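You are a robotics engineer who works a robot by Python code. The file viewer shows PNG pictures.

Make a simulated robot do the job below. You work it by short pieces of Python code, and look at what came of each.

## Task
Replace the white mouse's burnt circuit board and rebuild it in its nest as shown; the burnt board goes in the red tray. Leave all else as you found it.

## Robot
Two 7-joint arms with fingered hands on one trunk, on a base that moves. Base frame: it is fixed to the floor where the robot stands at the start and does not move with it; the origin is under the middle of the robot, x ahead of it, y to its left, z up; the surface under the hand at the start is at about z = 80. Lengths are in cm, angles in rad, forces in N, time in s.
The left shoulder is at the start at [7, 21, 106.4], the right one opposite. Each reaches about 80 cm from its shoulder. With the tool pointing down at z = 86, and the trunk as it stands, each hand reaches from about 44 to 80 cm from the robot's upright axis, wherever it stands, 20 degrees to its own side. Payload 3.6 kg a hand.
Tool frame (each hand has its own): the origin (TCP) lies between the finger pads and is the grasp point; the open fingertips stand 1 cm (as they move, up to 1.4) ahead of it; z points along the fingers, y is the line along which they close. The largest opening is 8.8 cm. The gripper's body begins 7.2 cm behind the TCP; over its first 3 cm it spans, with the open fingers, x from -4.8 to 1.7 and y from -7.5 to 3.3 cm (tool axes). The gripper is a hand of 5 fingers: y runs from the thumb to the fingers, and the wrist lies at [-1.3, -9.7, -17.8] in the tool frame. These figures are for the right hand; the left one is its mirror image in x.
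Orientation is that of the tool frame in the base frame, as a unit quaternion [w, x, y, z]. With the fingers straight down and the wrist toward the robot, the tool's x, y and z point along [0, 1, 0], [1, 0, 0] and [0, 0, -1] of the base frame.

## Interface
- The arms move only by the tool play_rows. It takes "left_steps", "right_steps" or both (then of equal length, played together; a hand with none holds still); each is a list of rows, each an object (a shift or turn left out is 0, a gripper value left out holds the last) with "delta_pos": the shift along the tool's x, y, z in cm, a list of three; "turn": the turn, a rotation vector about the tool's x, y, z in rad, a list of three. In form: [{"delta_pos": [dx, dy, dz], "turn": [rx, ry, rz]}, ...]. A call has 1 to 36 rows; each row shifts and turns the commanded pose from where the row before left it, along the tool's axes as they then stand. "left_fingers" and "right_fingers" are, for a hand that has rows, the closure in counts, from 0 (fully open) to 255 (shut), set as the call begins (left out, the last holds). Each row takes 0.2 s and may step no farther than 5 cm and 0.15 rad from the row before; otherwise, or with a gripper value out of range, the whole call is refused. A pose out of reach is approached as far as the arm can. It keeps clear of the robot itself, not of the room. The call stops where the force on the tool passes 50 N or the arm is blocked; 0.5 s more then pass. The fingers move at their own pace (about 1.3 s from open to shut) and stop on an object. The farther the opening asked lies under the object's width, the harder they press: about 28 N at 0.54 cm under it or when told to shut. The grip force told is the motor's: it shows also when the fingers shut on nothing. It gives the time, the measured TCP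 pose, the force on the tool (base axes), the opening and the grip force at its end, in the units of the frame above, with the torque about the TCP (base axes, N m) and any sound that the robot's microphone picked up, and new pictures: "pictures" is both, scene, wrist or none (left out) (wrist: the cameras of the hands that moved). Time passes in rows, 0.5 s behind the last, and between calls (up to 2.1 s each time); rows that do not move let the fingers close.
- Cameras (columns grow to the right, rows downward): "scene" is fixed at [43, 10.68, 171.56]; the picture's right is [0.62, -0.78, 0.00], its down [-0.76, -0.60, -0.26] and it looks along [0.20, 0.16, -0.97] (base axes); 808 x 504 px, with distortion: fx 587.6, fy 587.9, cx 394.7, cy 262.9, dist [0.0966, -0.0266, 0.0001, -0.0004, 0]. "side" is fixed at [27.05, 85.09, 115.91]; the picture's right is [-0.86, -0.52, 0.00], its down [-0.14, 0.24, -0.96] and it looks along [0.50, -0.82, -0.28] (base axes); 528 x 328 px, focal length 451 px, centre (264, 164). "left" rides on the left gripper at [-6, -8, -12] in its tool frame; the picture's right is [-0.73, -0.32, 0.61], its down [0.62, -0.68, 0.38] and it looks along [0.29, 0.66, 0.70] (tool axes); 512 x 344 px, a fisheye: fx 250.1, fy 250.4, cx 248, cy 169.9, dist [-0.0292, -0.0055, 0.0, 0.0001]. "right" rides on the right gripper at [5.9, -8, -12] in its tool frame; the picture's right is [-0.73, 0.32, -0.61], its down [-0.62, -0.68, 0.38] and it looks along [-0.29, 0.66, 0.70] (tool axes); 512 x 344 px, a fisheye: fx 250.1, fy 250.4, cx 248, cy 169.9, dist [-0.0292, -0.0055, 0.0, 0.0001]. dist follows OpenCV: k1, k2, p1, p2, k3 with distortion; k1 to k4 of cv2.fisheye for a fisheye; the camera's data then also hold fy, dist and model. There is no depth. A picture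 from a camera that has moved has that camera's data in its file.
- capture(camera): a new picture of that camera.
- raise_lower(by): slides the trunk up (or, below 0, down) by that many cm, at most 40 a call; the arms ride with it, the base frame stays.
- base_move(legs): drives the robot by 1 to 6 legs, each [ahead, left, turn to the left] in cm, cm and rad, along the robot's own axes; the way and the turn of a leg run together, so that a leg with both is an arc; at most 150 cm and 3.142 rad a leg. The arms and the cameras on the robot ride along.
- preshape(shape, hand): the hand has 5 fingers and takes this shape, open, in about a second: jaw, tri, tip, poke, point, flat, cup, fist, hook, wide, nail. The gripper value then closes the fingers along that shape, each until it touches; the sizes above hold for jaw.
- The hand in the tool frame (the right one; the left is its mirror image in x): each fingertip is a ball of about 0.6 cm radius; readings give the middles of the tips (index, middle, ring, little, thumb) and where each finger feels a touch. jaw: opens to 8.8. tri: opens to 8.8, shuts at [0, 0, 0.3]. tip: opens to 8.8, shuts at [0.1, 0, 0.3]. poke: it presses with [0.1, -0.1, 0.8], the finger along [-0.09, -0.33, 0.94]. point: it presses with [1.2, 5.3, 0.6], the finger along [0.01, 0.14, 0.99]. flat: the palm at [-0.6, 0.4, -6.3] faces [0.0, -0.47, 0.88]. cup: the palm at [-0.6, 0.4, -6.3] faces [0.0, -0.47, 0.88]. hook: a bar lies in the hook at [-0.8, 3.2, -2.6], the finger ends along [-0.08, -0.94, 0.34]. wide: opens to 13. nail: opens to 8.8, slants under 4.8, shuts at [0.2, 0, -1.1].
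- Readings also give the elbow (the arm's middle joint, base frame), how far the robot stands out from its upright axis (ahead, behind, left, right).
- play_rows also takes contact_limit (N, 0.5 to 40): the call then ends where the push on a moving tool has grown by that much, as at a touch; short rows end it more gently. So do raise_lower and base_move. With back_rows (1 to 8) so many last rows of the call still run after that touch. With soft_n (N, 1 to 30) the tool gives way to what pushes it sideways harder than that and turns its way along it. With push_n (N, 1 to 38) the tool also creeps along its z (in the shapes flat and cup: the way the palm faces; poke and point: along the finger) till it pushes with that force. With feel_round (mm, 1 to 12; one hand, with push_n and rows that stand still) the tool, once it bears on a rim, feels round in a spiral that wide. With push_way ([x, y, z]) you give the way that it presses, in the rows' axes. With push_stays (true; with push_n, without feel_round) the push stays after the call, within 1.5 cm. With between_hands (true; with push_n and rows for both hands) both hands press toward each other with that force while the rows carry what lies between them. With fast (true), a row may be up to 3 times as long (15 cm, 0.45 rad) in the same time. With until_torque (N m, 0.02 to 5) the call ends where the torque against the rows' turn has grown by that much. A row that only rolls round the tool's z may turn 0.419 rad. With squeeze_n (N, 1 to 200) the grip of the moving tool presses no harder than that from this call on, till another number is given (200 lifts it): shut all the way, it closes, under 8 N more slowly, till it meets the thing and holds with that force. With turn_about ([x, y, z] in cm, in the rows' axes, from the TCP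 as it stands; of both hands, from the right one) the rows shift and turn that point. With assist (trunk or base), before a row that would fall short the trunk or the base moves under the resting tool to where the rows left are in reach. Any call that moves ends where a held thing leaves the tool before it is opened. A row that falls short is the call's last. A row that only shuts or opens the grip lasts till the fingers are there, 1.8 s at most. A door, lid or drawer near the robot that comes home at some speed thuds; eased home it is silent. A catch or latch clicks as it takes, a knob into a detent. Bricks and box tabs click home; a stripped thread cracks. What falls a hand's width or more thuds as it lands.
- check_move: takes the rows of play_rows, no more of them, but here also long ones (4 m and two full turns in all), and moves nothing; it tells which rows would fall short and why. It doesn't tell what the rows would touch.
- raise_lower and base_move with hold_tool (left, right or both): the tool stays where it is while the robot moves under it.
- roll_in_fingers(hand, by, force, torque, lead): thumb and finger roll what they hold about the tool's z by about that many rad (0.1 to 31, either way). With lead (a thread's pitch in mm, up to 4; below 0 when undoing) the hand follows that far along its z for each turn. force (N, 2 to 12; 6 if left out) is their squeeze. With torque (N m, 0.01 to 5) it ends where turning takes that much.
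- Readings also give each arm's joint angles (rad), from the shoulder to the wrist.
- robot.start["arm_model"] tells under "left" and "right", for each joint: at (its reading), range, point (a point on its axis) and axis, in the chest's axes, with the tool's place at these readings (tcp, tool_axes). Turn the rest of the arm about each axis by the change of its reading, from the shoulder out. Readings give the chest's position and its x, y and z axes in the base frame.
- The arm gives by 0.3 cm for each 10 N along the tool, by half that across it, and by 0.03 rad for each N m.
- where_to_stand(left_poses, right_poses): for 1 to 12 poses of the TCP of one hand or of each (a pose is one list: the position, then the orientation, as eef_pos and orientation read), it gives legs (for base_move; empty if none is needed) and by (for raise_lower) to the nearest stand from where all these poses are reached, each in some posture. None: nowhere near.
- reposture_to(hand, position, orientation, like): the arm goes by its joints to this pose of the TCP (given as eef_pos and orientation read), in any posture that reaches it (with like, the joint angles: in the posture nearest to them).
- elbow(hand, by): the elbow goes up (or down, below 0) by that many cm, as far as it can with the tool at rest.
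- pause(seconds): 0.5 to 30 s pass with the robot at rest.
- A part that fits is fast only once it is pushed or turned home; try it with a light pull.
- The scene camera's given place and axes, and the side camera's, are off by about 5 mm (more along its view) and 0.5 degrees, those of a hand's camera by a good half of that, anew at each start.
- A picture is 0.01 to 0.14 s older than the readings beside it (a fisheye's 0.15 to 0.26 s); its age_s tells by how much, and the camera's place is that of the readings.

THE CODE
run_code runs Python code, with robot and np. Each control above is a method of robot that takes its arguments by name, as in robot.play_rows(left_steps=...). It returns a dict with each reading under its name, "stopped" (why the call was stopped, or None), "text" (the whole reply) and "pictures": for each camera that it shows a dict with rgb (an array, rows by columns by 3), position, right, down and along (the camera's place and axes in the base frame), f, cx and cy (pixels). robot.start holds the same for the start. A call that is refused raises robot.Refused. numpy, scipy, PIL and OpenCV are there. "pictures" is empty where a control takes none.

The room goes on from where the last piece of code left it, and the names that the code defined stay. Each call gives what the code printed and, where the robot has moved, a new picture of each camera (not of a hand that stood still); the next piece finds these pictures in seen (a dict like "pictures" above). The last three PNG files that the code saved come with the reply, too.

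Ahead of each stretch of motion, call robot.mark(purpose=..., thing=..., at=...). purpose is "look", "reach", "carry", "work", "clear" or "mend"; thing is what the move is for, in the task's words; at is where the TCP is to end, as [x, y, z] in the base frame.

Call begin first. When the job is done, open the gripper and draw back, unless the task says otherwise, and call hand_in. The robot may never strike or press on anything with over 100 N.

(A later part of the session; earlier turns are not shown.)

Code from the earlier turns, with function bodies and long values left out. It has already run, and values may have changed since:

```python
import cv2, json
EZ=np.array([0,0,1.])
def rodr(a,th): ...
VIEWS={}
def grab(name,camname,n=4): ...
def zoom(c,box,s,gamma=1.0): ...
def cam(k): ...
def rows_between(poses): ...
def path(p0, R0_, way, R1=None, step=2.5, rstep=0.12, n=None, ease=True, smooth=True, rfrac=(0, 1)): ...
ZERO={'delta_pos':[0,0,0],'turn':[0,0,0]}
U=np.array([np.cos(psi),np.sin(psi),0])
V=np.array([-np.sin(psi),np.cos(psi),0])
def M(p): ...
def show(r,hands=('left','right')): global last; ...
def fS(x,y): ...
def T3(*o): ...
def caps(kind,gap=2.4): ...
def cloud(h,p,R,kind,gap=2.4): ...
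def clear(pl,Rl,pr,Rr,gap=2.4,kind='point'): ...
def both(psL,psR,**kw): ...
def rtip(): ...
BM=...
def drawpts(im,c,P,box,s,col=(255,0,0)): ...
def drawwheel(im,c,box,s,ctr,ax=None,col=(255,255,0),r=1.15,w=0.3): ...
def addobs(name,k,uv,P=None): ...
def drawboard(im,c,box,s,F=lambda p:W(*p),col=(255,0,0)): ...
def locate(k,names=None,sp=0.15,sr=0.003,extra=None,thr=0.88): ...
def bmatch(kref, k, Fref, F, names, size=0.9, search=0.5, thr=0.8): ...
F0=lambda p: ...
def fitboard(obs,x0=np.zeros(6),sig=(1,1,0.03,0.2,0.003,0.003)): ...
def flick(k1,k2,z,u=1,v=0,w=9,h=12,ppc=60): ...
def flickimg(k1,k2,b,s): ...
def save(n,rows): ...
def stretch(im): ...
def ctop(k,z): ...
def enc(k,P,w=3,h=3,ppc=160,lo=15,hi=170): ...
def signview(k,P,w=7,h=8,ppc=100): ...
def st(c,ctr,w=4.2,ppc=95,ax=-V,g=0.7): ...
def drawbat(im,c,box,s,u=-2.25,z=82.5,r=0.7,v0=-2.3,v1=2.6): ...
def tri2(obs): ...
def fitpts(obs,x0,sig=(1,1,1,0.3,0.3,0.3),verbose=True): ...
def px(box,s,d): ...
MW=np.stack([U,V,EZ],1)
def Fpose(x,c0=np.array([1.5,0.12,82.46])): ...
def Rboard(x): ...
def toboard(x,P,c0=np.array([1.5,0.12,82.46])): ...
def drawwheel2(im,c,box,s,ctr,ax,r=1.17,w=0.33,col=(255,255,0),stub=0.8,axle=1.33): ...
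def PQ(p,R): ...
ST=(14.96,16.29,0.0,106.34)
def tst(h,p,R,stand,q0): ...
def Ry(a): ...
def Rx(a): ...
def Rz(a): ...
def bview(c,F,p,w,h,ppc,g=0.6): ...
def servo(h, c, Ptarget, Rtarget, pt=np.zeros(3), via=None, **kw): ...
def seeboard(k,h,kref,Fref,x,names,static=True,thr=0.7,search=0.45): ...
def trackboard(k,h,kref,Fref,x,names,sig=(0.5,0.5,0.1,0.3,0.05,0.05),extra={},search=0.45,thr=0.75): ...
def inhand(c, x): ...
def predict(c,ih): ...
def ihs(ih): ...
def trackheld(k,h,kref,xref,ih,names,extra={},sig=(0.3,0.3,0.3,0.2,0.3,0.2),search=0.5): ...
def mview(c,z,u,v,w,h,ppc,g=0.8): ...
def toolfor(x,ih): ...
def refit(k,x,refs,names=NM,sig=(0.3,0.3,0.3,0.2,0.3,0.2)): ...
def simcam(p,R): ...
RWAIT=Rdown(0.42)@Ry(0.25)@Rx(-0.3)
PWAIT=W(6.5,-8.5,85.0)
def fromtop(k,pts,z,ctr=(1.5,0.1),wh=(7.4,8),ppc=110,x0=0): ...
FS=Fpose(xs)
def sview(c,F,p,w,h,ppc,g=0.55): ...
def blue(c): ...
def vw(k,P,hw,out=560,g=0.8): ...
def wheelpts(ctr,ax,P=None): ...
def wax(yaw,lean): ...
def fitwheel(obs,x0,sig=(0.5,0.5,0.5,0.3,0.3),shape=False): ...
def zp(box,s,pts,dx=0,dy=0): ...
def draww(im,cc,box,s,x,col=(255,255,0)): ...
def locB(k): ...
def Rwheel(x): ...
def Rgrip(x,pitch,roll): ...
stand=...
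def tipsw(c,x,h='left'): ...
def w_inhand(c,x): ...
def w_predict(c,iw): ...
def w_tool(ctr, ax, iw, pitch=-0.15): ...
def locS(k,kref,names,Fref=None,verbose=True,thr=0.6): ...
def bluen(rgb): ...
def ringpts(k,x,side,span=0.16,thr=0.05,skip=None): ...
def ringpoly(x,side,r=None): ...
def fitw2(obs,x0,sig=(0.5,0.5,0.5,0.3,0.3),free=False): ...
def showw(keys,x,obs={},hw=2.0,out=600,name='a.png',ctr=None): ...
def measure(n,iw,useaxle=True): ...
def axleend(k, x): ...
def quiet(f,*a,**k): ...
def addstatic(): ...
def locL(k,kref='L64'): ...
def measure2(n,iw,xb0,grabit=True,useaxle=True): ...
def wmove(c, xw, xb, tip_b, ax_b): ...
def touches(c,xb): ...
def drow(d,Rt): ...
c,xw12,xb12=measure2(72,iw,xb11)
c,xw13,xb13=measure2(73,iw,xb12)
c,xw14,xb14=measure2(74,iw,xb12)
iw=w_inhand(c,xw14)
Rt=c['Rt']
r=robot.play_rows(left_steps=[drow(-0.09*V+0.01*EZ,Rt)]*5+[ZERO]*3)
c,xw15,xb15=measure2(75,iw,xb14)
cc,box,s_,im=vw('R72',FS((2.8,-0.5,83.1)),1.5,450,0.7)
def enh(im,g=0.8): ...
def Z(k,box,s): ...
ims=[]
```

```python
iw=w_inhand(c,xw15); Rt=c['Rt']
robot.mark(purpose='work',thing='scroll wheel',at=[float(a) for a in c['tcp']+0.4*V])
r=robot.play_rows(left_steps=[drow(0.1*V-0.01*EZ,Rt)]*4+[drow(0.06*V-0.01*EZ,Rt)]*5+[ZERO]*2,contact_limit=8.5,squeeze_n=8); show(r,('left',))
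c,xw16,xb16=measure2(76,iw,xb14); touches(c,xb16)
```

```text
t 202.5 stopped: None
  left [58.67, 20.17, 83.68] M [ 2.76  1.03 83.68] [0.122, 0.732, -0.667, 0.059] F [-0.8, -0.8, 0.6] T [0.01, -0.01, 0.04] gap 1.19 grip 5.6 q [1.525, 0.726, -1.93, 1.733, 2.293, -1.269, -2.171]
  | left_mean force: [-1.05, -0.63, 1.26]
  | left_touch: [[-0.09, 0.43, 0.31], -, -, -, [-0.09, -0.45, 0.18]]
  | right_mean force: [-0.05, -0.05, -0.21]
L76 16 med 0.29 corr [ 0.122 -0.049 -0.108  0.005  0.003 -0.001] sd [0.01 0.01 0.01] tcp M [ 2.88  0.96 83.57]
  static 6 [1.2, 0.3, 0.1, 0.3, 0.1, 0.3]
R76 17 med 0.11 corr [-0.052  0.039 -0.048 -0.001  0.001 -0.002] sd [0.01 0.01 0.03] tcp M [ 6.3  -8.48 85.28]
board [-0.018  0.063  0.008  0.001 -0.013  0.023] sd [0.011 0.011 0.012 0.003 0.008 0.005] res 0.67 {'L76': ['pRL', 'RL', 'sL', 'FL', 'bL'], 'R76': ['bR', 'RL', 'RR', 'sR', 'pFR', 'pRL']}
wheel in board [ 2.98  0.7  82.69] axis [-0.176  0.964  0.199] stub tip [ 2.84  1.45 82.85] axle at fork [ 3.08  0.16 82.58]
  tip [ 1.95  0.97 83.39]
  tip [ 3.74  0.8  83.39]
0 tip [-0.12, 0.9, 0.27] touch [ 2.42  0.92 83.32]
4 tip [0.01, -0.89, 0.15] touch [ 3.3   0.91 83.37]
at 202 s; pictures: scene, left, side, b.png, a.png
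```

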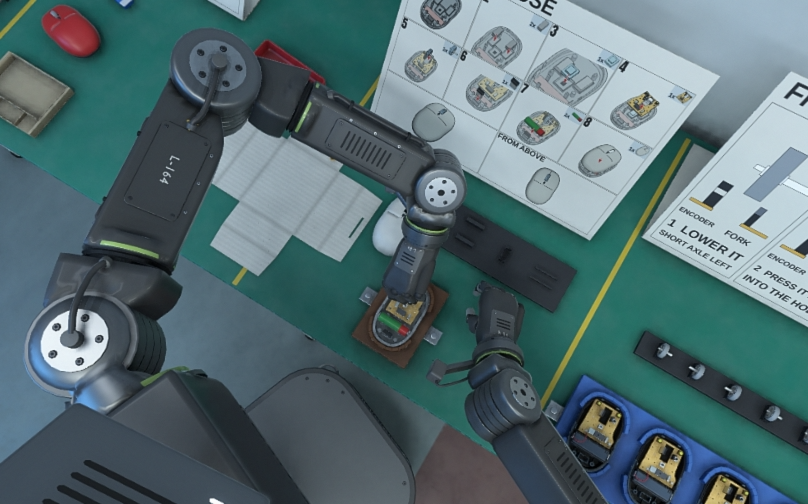

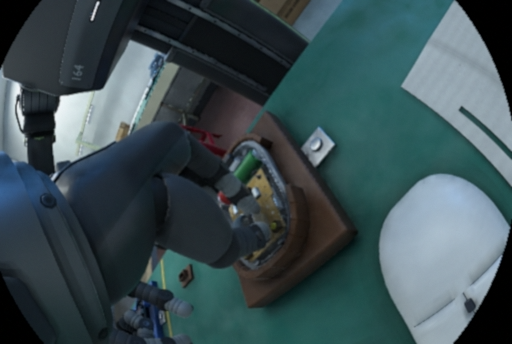

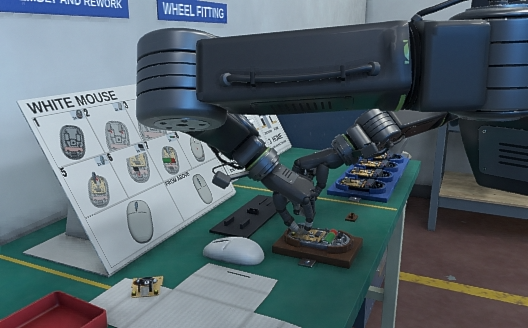

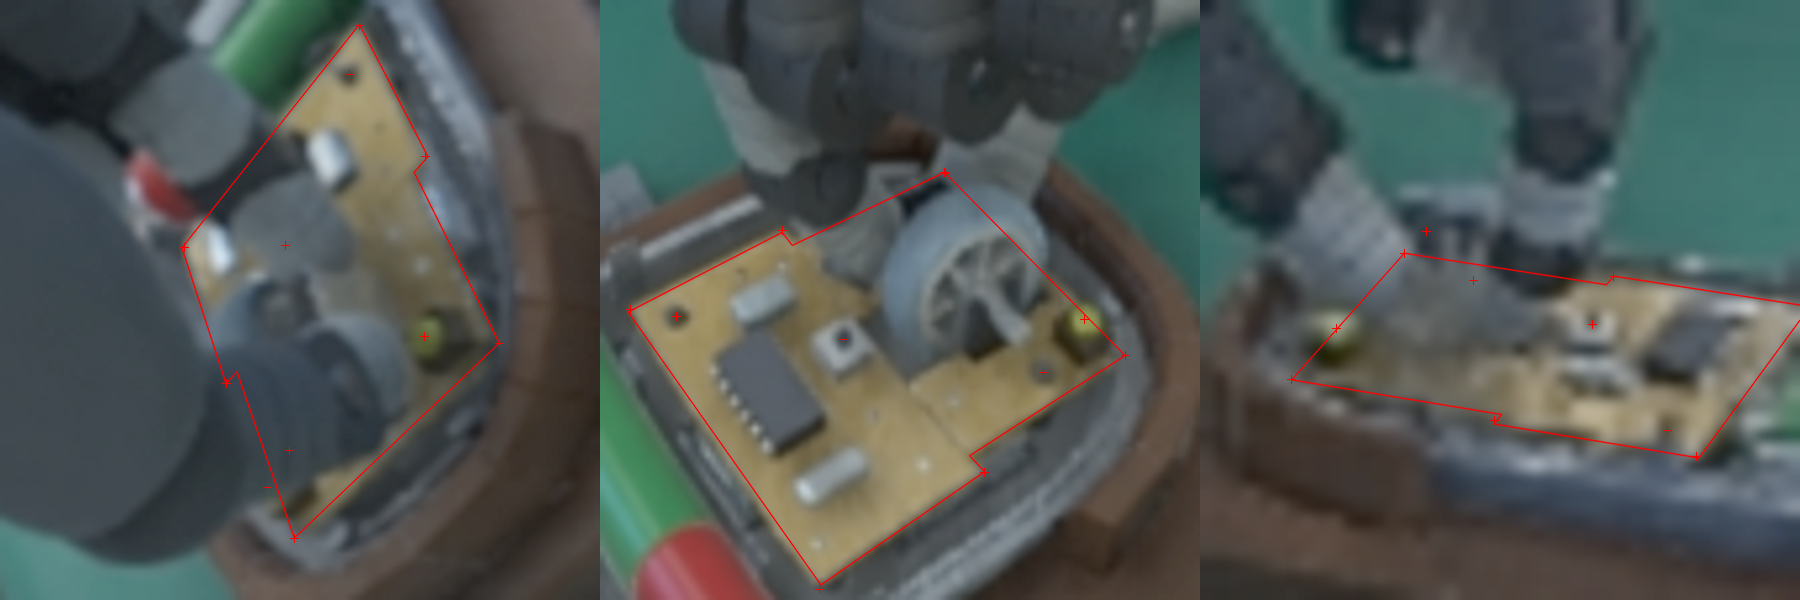

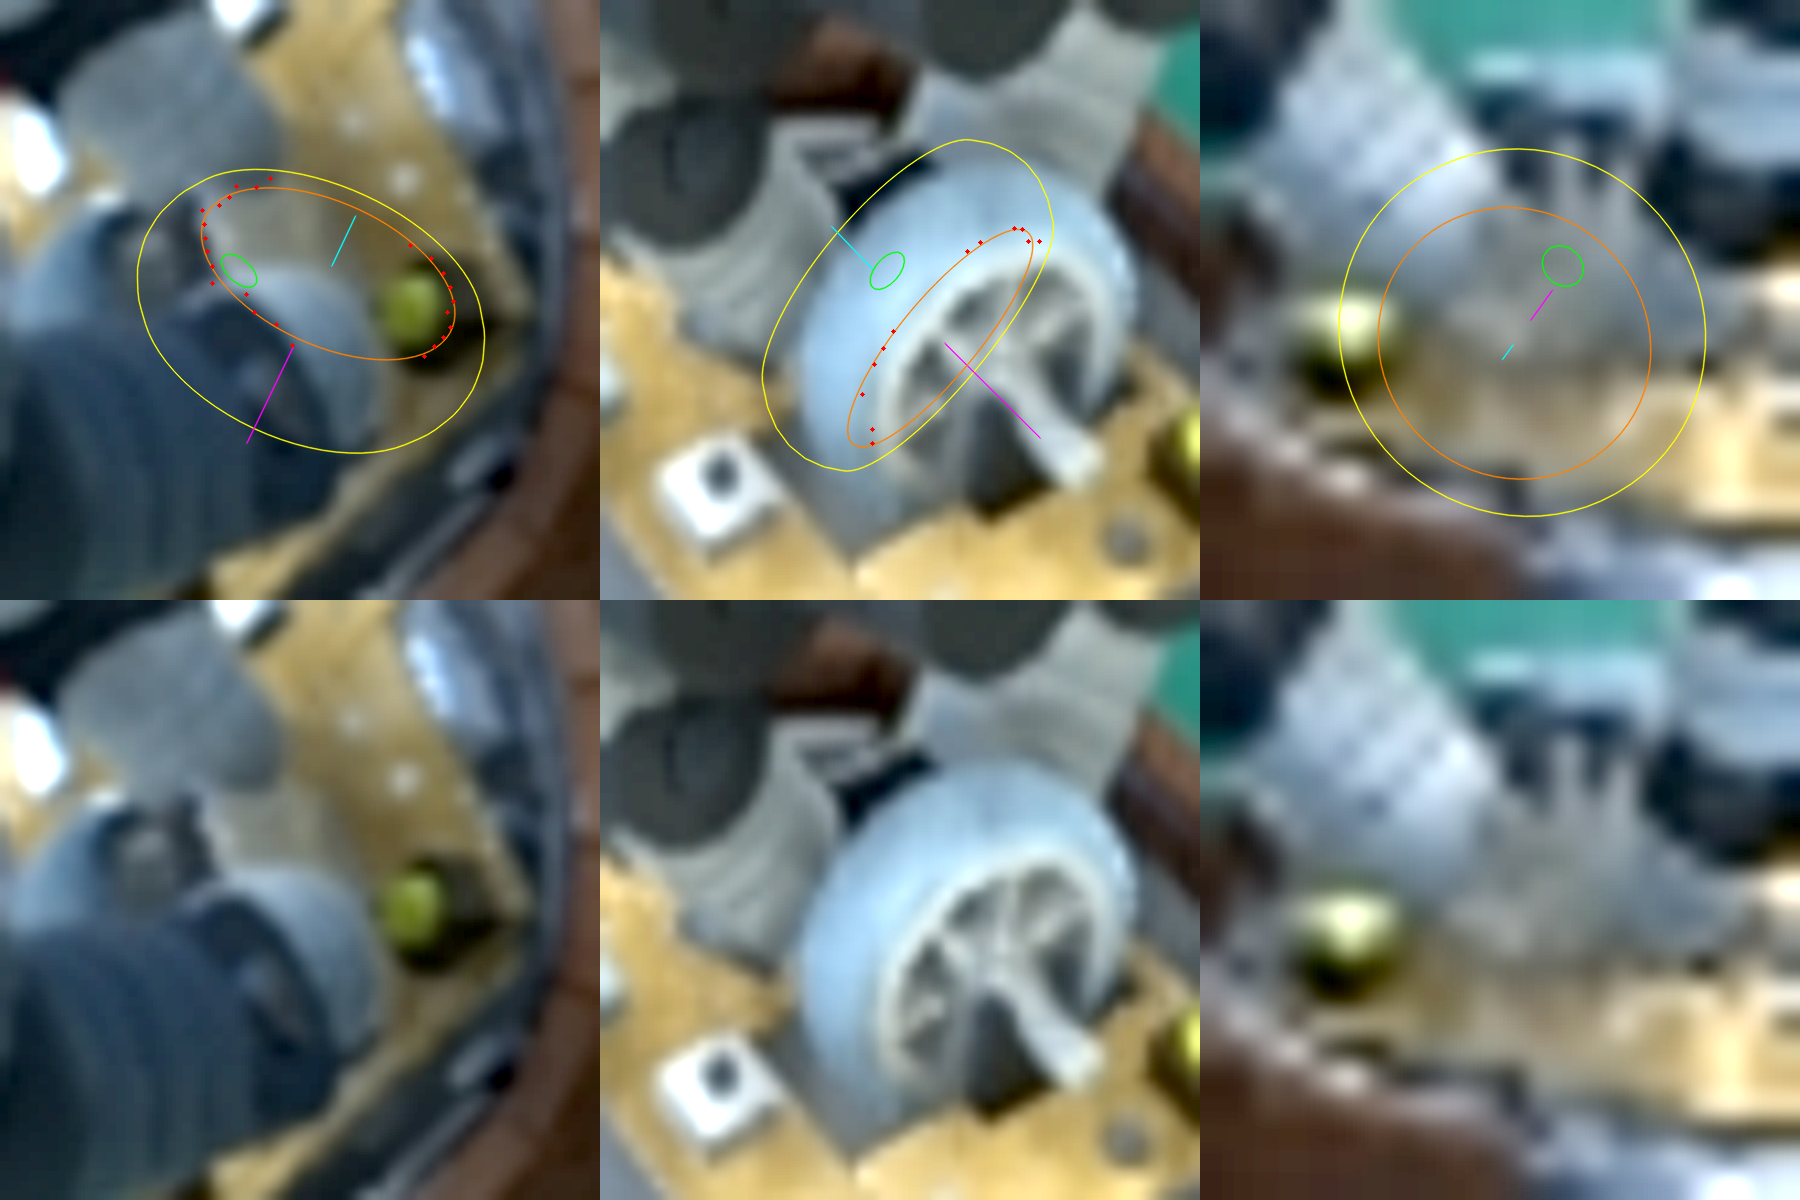

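```python
x=np.r_[Fpose(xb16)((2.8,0.0,83.2)),0.12,0.0]
for it in range(4):
    obs={'R76':dict(ringR=ringpts('R76',x,-1))}
    if it>0: obs['R76']['axle']=axleend('R76',x)
    x=quiet(fitw2,obs,x,sig=(0.2,0.2,0.03,0.1,0.1))
    print(toboard(xb16,x[:3]).round(2),x[3:].round(3),len(obs['R76']['ringR']))
xw16=x
quiet(showw,['L76','R76','D76'],x,obs,name='b.png')
save('a.png',[[Z(k,box,s_) for k in ('R72','R73','R74','R75')],[Z('R76',box,s_)]])
```

```text
[ 2.79 -0.1  83.21] [ 0.022 -0.087] 23
[ 2.76 -0.17 83.21] [ 0.017 -0.155] 24
[ 2.76 -0.19 83.22] [ 0.007 -0.173] 23
[ 2.76 -0.2  83.22] [ 0.005 -0.174] 23
at 202 s; pictures: b.png, a.png
```

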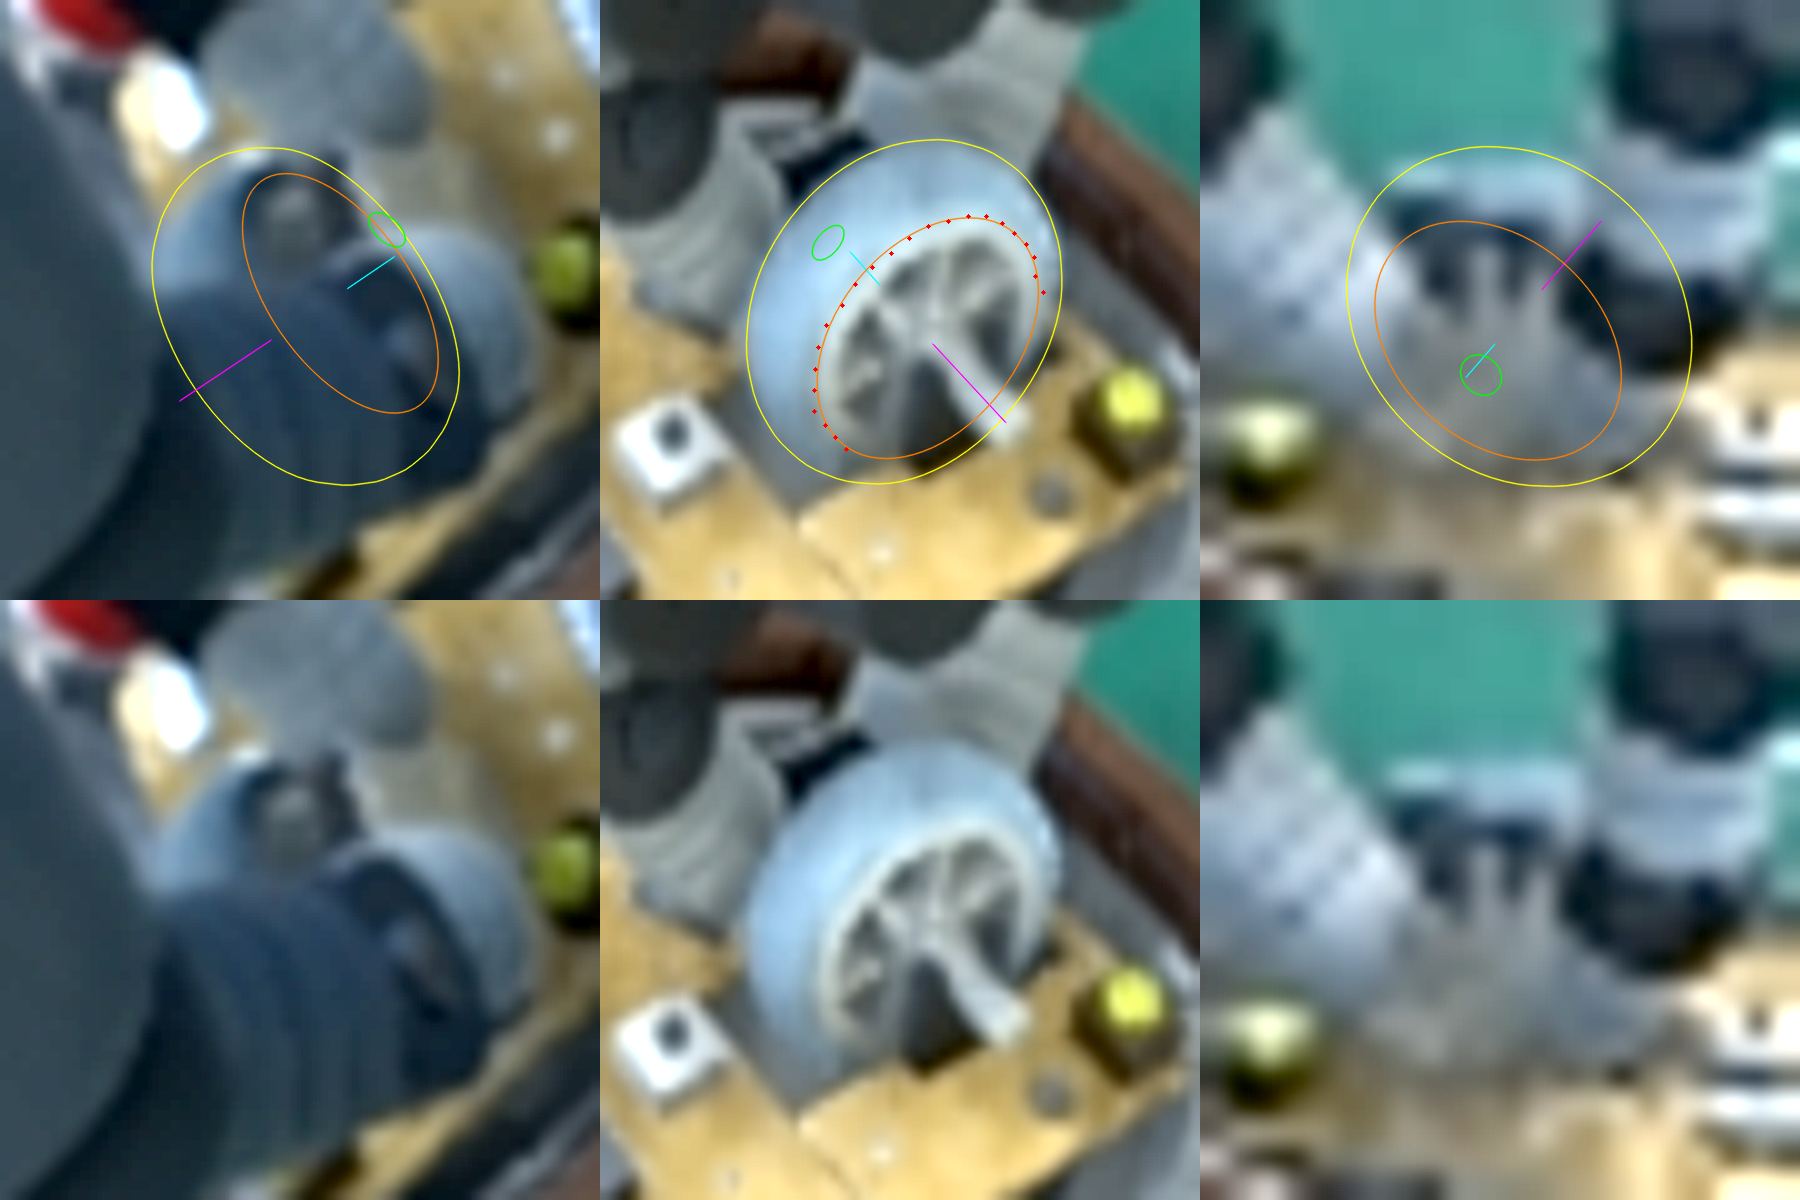

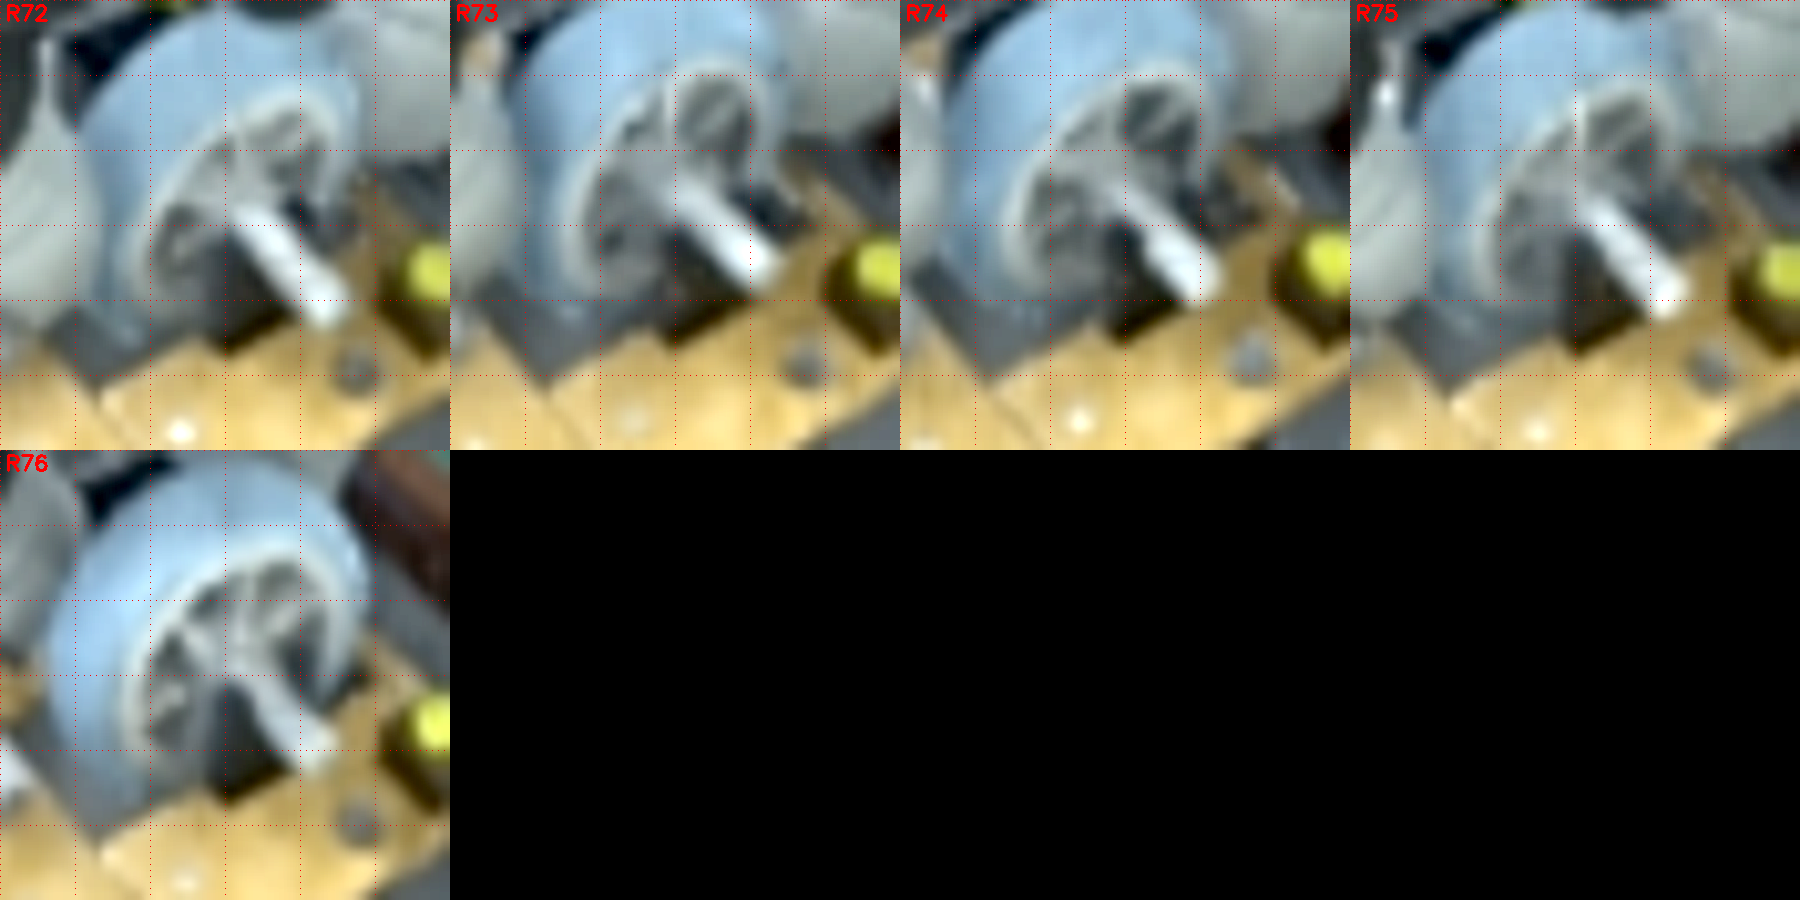

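```python
print({k:np.round(v,2) for k,v in BM.items()})
print('left axes in M\n',(MW.T@c['Rt']).round(2)); print('right axes in M\n',(MW.T@RWAIT).round(2)); print(M(PWAIT), stand, ST if not isinstance(ST,dict) else list(ST)[:5])
cr=cam('R76')
save('a.png',[[zoom(cr,(0,60,300,300),3.2),zoom(cam('D76'),(230,130,400,270),5)]])
```

```text
{'RR': array([-1.09, -2.17, 82.4 ]), 'RL': array([-1.03,  2.41, 82.48]), 'sL': array([ 1.5,  2.4, 82.5]), 'sR': array([ 1.5 , -2.17, 82.45]), 'bR': array([ 3.75, -1.46, 83.01]), 'bL': array([ 3.79,  1.64, 82.99]), 'dpi': array([ 1.03,  0.12, 82.86]), 'pRL': array([-0.52,  1.94, 82.51]), 'pFR': array([ 3.12, -1.46, 82.44]), 'FL': array([ 4.2 ,  2.13, 82.46]), 'FR': array([ 4.2 , -1.89, 82.46])}
left axes in M
 [[-0.01 -0.99 -0.11]
 [-0.97  0.04 -0.24]
 [ 0.24  0.1  -0.96]]
right axes in M
 [[-0.29  0.93  0.21]
 [ 0.93  0.21  0.31]
 [ 0.25  0.29 -0.93]]
[ 6.5 -8.5 85. ] (20, 16.2, 0, 117) (14.96, 16.29, 0.0, 106.34)
at 202 s; pictures: a.png
```

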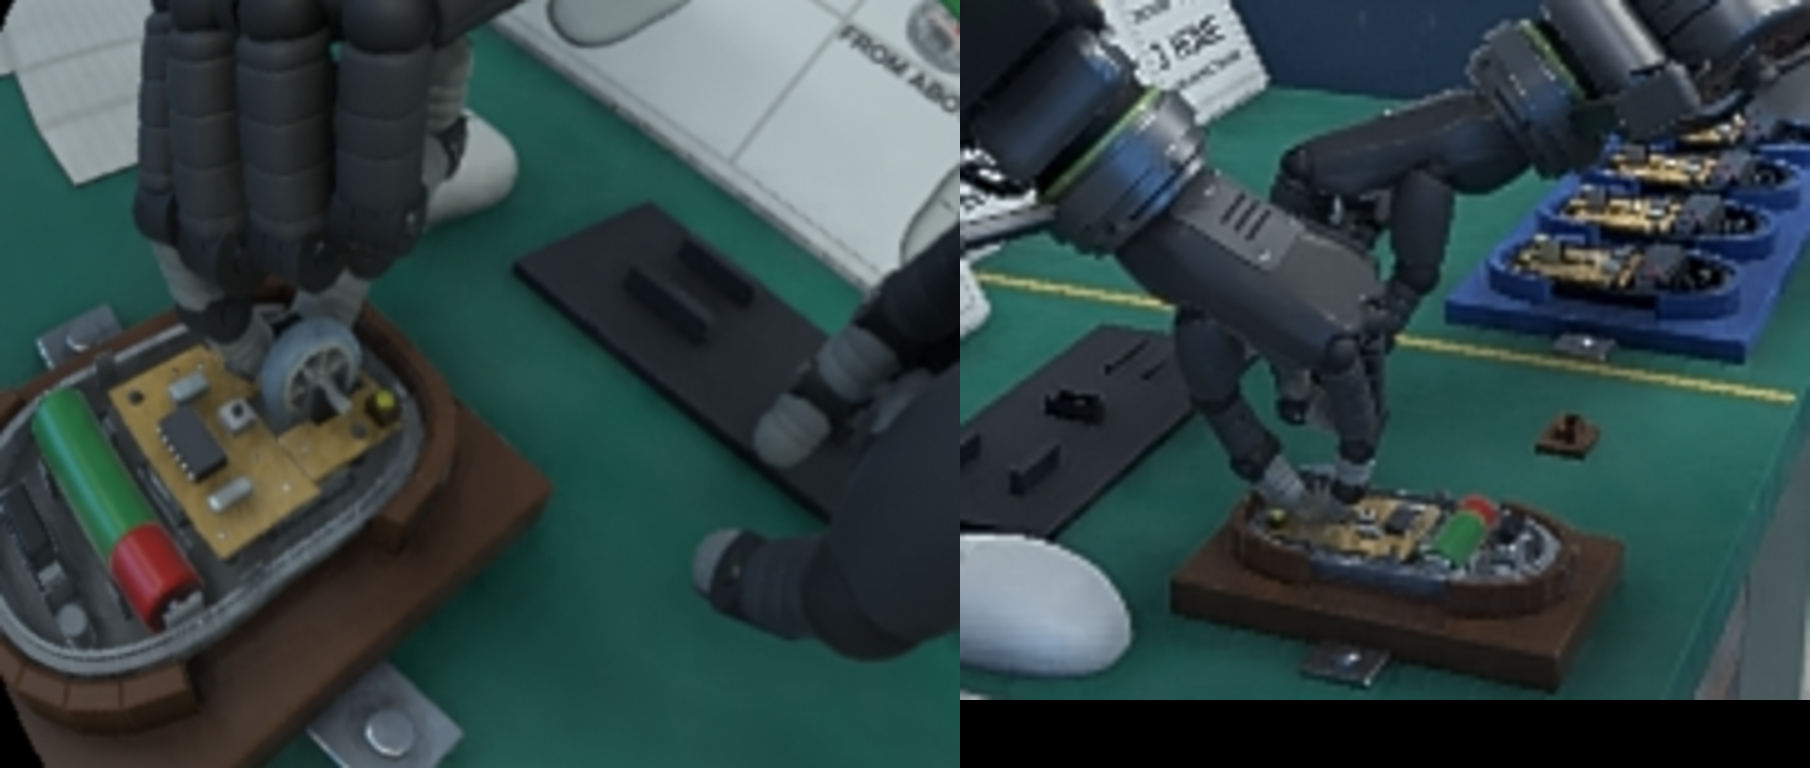

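```python
MID=np.array([0,-0.08,0.28])
R1=rodr(EZ,-0.05)@rodr(U,-0.17)@c['Rt']
Pm=Fpose(xb16)((2.80,-0.19,83.62)); P1=Pm-R1@MID
print((M(P1)-M(c['tcp'])).round(2))
rows=[ZERO]*3+rows_between(path(c['tcp'],c['Rt'],[c['tcp']+0.38*EZ-0.1*V,P1+0.05*EZ+0.2*V,P1],R1,n=6))
print(robot.check_move(left_steps=rows)['text'][:200])
robot.mark(purpose='mend',thing='scroll wheel',at=[float(a) for a in P1])
r=robot.play_rows(left_steps=rows,left_fingers=175,squeeze_n=4); show(r,('left',))
def measure3(n,x0,xb0,sig=(0.5,0.5,0.5,0.3,0.3),useL=True):
    # as measure2, for a wheel that is not in the hand
    kl,kr,kd='L%d'%n,'R%d'%n,'D%d'%n
    grab(kl,'left',n=8); grab(kr,'right',n=8); grab(kd,'side',n=6)
    c=locL(kl); return measure2(n,w_inhand(c,x0),xb0,grabit=False)
c,xw17,xb17=measure3(77,xw16,xb14); touches(c,xb17)
```

```text
[-0.11 -0.95  0.29]
every row is in reach
left fingertips at the last pose, as now bent (base frame): [[57.8, 19.1, 83.7], [59.3, 20.6, 88.6], [59.6, 19.5, 89.7], [59.7, 18.8, 90.5], [59.6, 19.2, 83.7]]
t 205.9 stopped: None
  left [58.62, 19.27, 83.93] M [ 2.61  0.14 83.93] [0.178, 0.702, -0.68, 0.115] F [-0.4, -0.2, 1.1] T [-0.01, 0.0, -0.01] gap 2.84 grip 0.1 q [1.473, 0.766, -1.881, 1.74, 2.32, -1.239, -2.339]
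L77 16 med 0.54 corr [ 0.101 -0.072 -0.085  0.005 -0.002 -0.   ] sd [0.01 0.01 0.01] tcp M [2.700e+00 6.000e-02 8.385e+01]
  static 6 [1.4, 1.4, 0.0, 1.1, 0.7, 0.1]
L77 16 med 0.54 corr [ 0.101 -0.072 -0.085  0.005 -0.002 -0.   ] sd [0.01 0.01 0.01] tcp M [2.700e+00 6.000e-02 8.385e+01]
  static 6 [1.4, 1.4, 0.0, 1.1, 0.7, 0.1]
R77 17 med 0.11 corr [-0.044  0.038 -0.071 -0.001  0.    -0.003] sd [0.01 0.01 0.03] tcp M [ 6.33 -8.49 85.24]
board [-0.082  0.056 -0.037  0.009  0.011 -0.008] sd [0.012 0.012 0.013 0.003 0.009 0.005] res 0.83 {'L77': ['pRL', 'RL', 'sL', 'bL'], 'R77': ['bR', 'RL', 'RR', 'sR', 'pFR', 'pRL']}
wheel in board [ 2.78 -0.15 83.12] axis [ 0.012  0.967 -0.256] stub tip [ 2.79  0.59 82.93] axle at fork [ 2.77 -0.69 83.27]
  tip [7.500e-01 1.000e-02 8.376e+01]
  tip [ 4.75 -0.35 83.4 ]
Traceback (most recent call last):
  File "code145", line 14, in <module>
    c,xw17,xb17=measure3(77,xw16,xb14); touches(c,xb17)
                                        ~~~~~~~^^^^^^^^
  File "code136", line 3, in touches
    t=last['left_touch'][i]
      ~~~~^^^^^^^^^^^^^^
KeyError: 'left_touch'
at 206 s; pictures: scene, left, side, b.png, a.png
```

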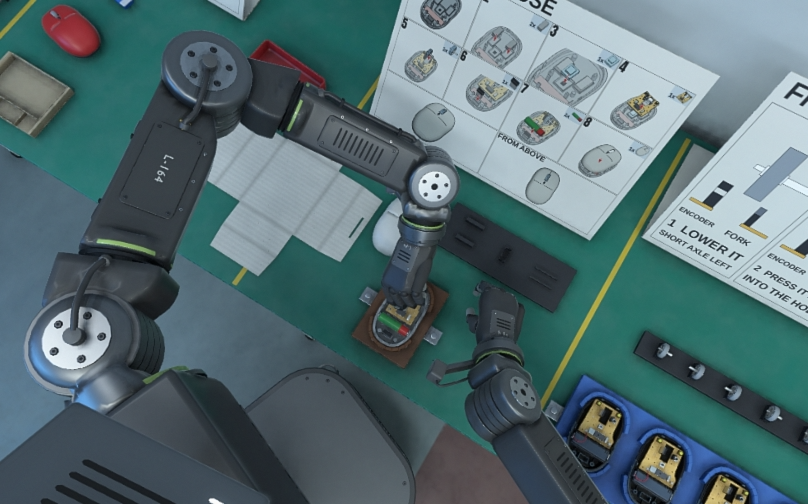

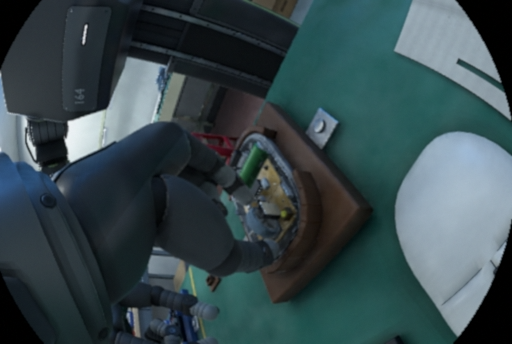

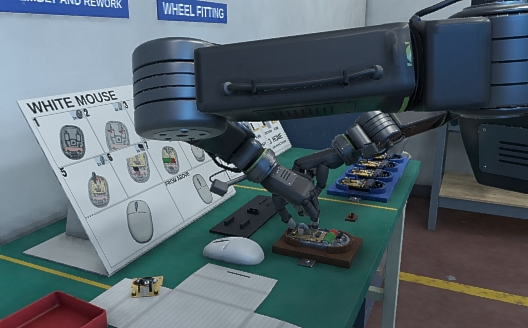

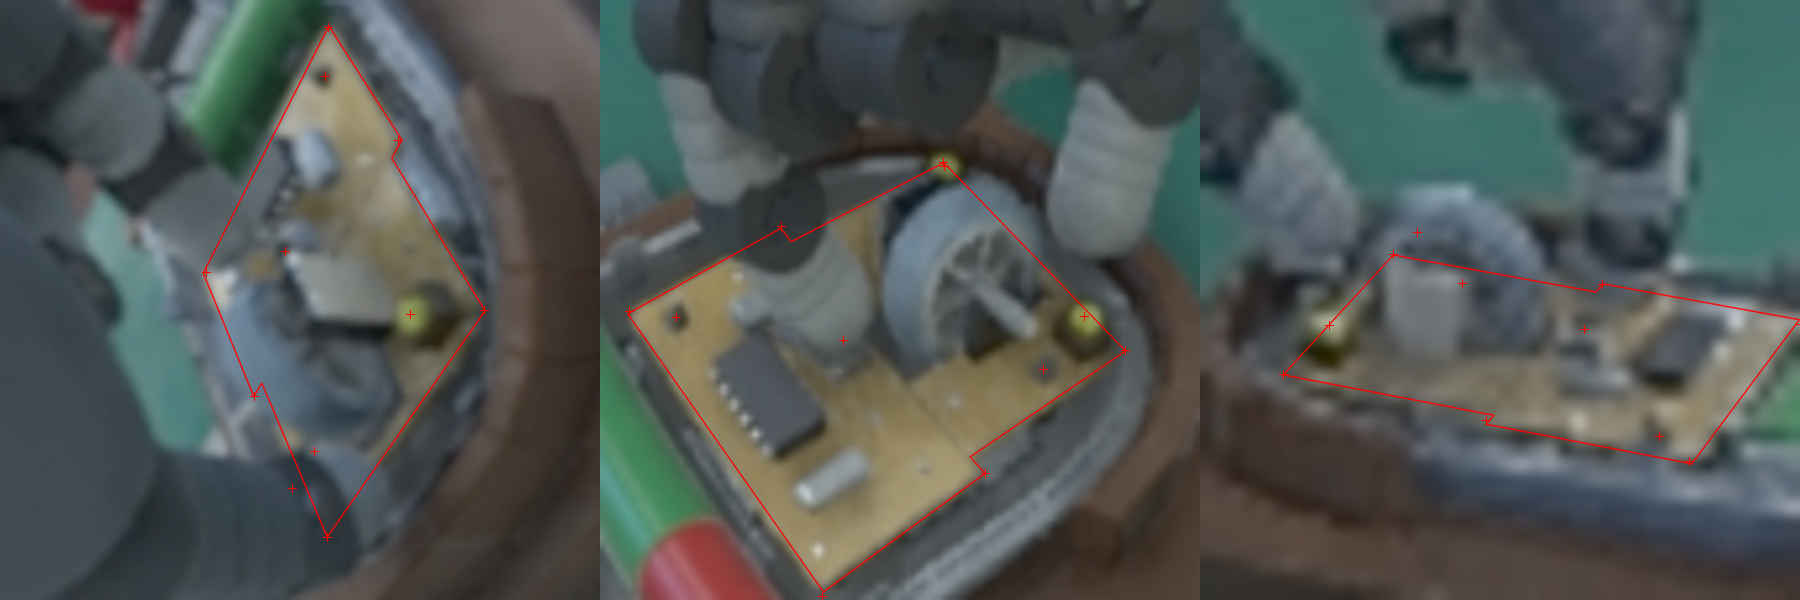

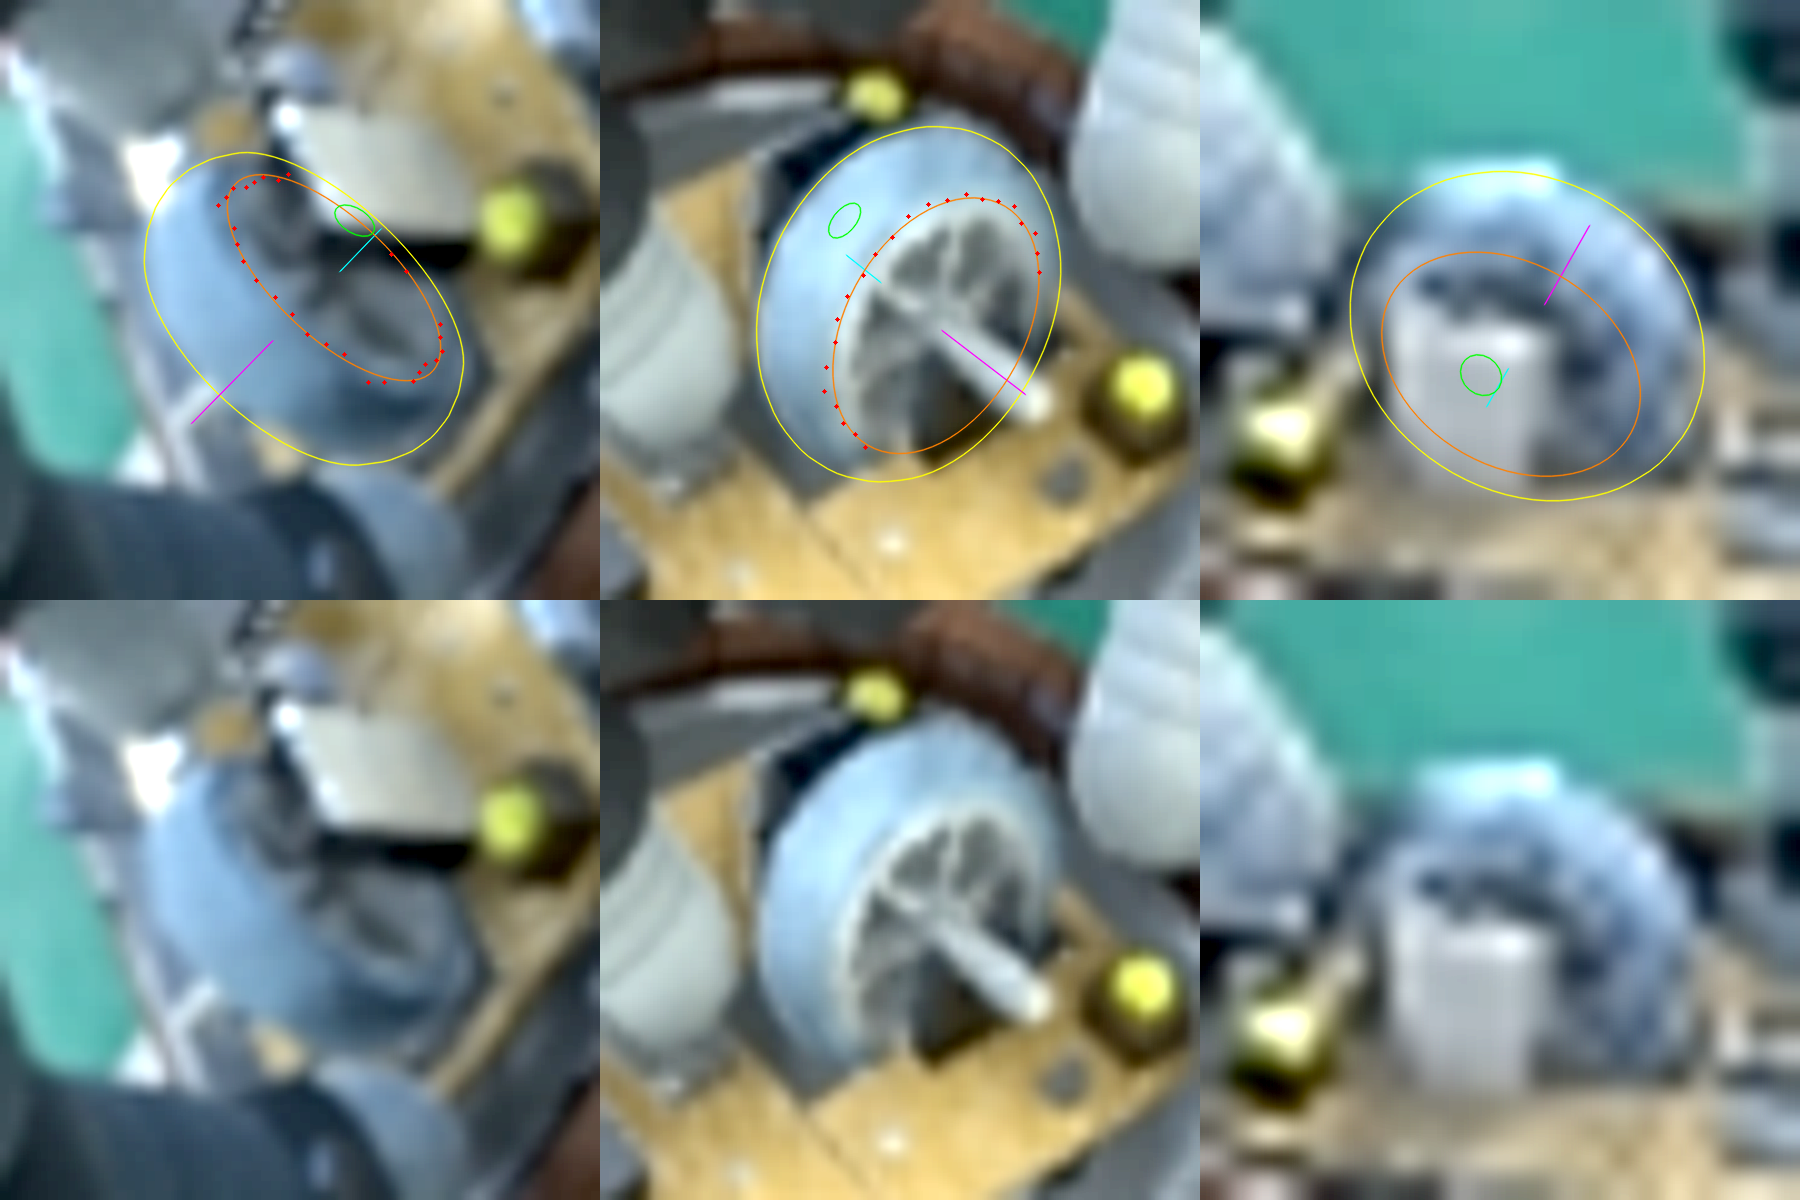

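```python
def touches(c,xb,xw=None,h='left'):
    for i in (0,4):
        t=last.get(h+'_touch',[None]*5)[i]; P=c['tcp']+c['Rt']@np.array(last[h+'_fingertips'][i])
        s='' if xw is None else 'off mid-plane %.2f'%((P-xw[:3])@wax(xw[3],xw[4]))
        print(i,'tip',last[h+'_fingertips'][i],'touch',None if t is None else toboard(xb,c['tcp']+c['Rt']@np.array(t)).round(2),s)
touches(c,xb17,xw17)
R1=rodr(EZ,0.07)@rodr(U,-0.03)@c['Rt']
ax=wax(xw17[3],xw17[4]); up=np.cross(np.cross(ax,EZ),ax); up/=np.linalg.norm(up)
Pm=xw17[:3]+0.43*up-0.06*ax+0.04*U; P1=Pm-R1@MID
print((M(P1)-M(c['tcp'])).round(2))
robot.mark(purpose='mend',thing='scroll wheel',at=[float(a) for a in P1])
r=robot.play_rows(left_steps=rows_between(path(c['tcp'],c['Rt'],[P1],R1,n=2))); show(r,('left',))
c,xw18,xb18=measure3(78,xw17,xb17); touches(c,xb18,xw18)
```

```text
0 tip [0.09, 2.01, 0.38] touch None off mid-plane -0.03
4 tip [0.0, -2.03, 0.3] touch None off mid-plane -0.24
[-0.02  0.02 -0.06]
t 206.7 stopped: None
  left [58.66, 19.32, 83.93] M [ 2.65  0.18 83.93] [0.183, 0.722, -0.654, 0.132] F [-0.7, 0.6, 0.6] T [-0.01, 0.03, 0.01] gap 2.82 grip 0.1 q [1.459, 0.808, -1.869, 1.772, 2.321, -1.183, -2.321]
L78 12 med 0.22 corr [ 0.064 -0.023 -0.13  -0.001  0.001 -0.009] sd [0.02 0.01 0.01] tcp M [ 2.71  0.15 83.8 ]
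  static 4 [5.2, 0.2, 0.2, 0.1]
L78 12 med 0.22 corr [ 0.064 -0.023 -0.13  -0.001  0.001 -0.009] sd [0.02 0.01 0.01] tcp M [ 2.71  0.15 83.8 ]
  static 4 [5.2, 0.2, 0.2, 0.1]
R78 17 med 0.11 corr [-0.037  0.027 -0.077 -0.    -0.    -0.002] sd [0.01 0.01 0.03] tcp M [ 6.33 -8.48 85.24]
board [-0.086  0.087 -0.074  0.02   0.019  0.001] sd [0.012 0.013 0.014 0.003 0.009 0.005] res 1.09 {'L78': ['pRL', 'RL', 'sL', 'bL'], 'R78': ['bR', 'RL', 'RR', 'sR', 'pFR', 'pRL']}
wheel in board [ 2.78 -0.19 83.14] axis [-0.001  0.963 -0.269] stub tip [ 2.78  0.55 82.93] axle at fork [ 2.78 -0.73 83.29]
  tip [ 7.500e-01 -4.000e-02  8.376e+01]
  tip [ 4.78 -0.21 83.43]
0 tip [0.09, 2.01, 0.38] touch None off mid-plane -0.02
4 tip [0.0, -2.03, 0.3] touch None off mid-plane -0.10
at 207 s; pictures: scene, left, side, b.png, a.png
```

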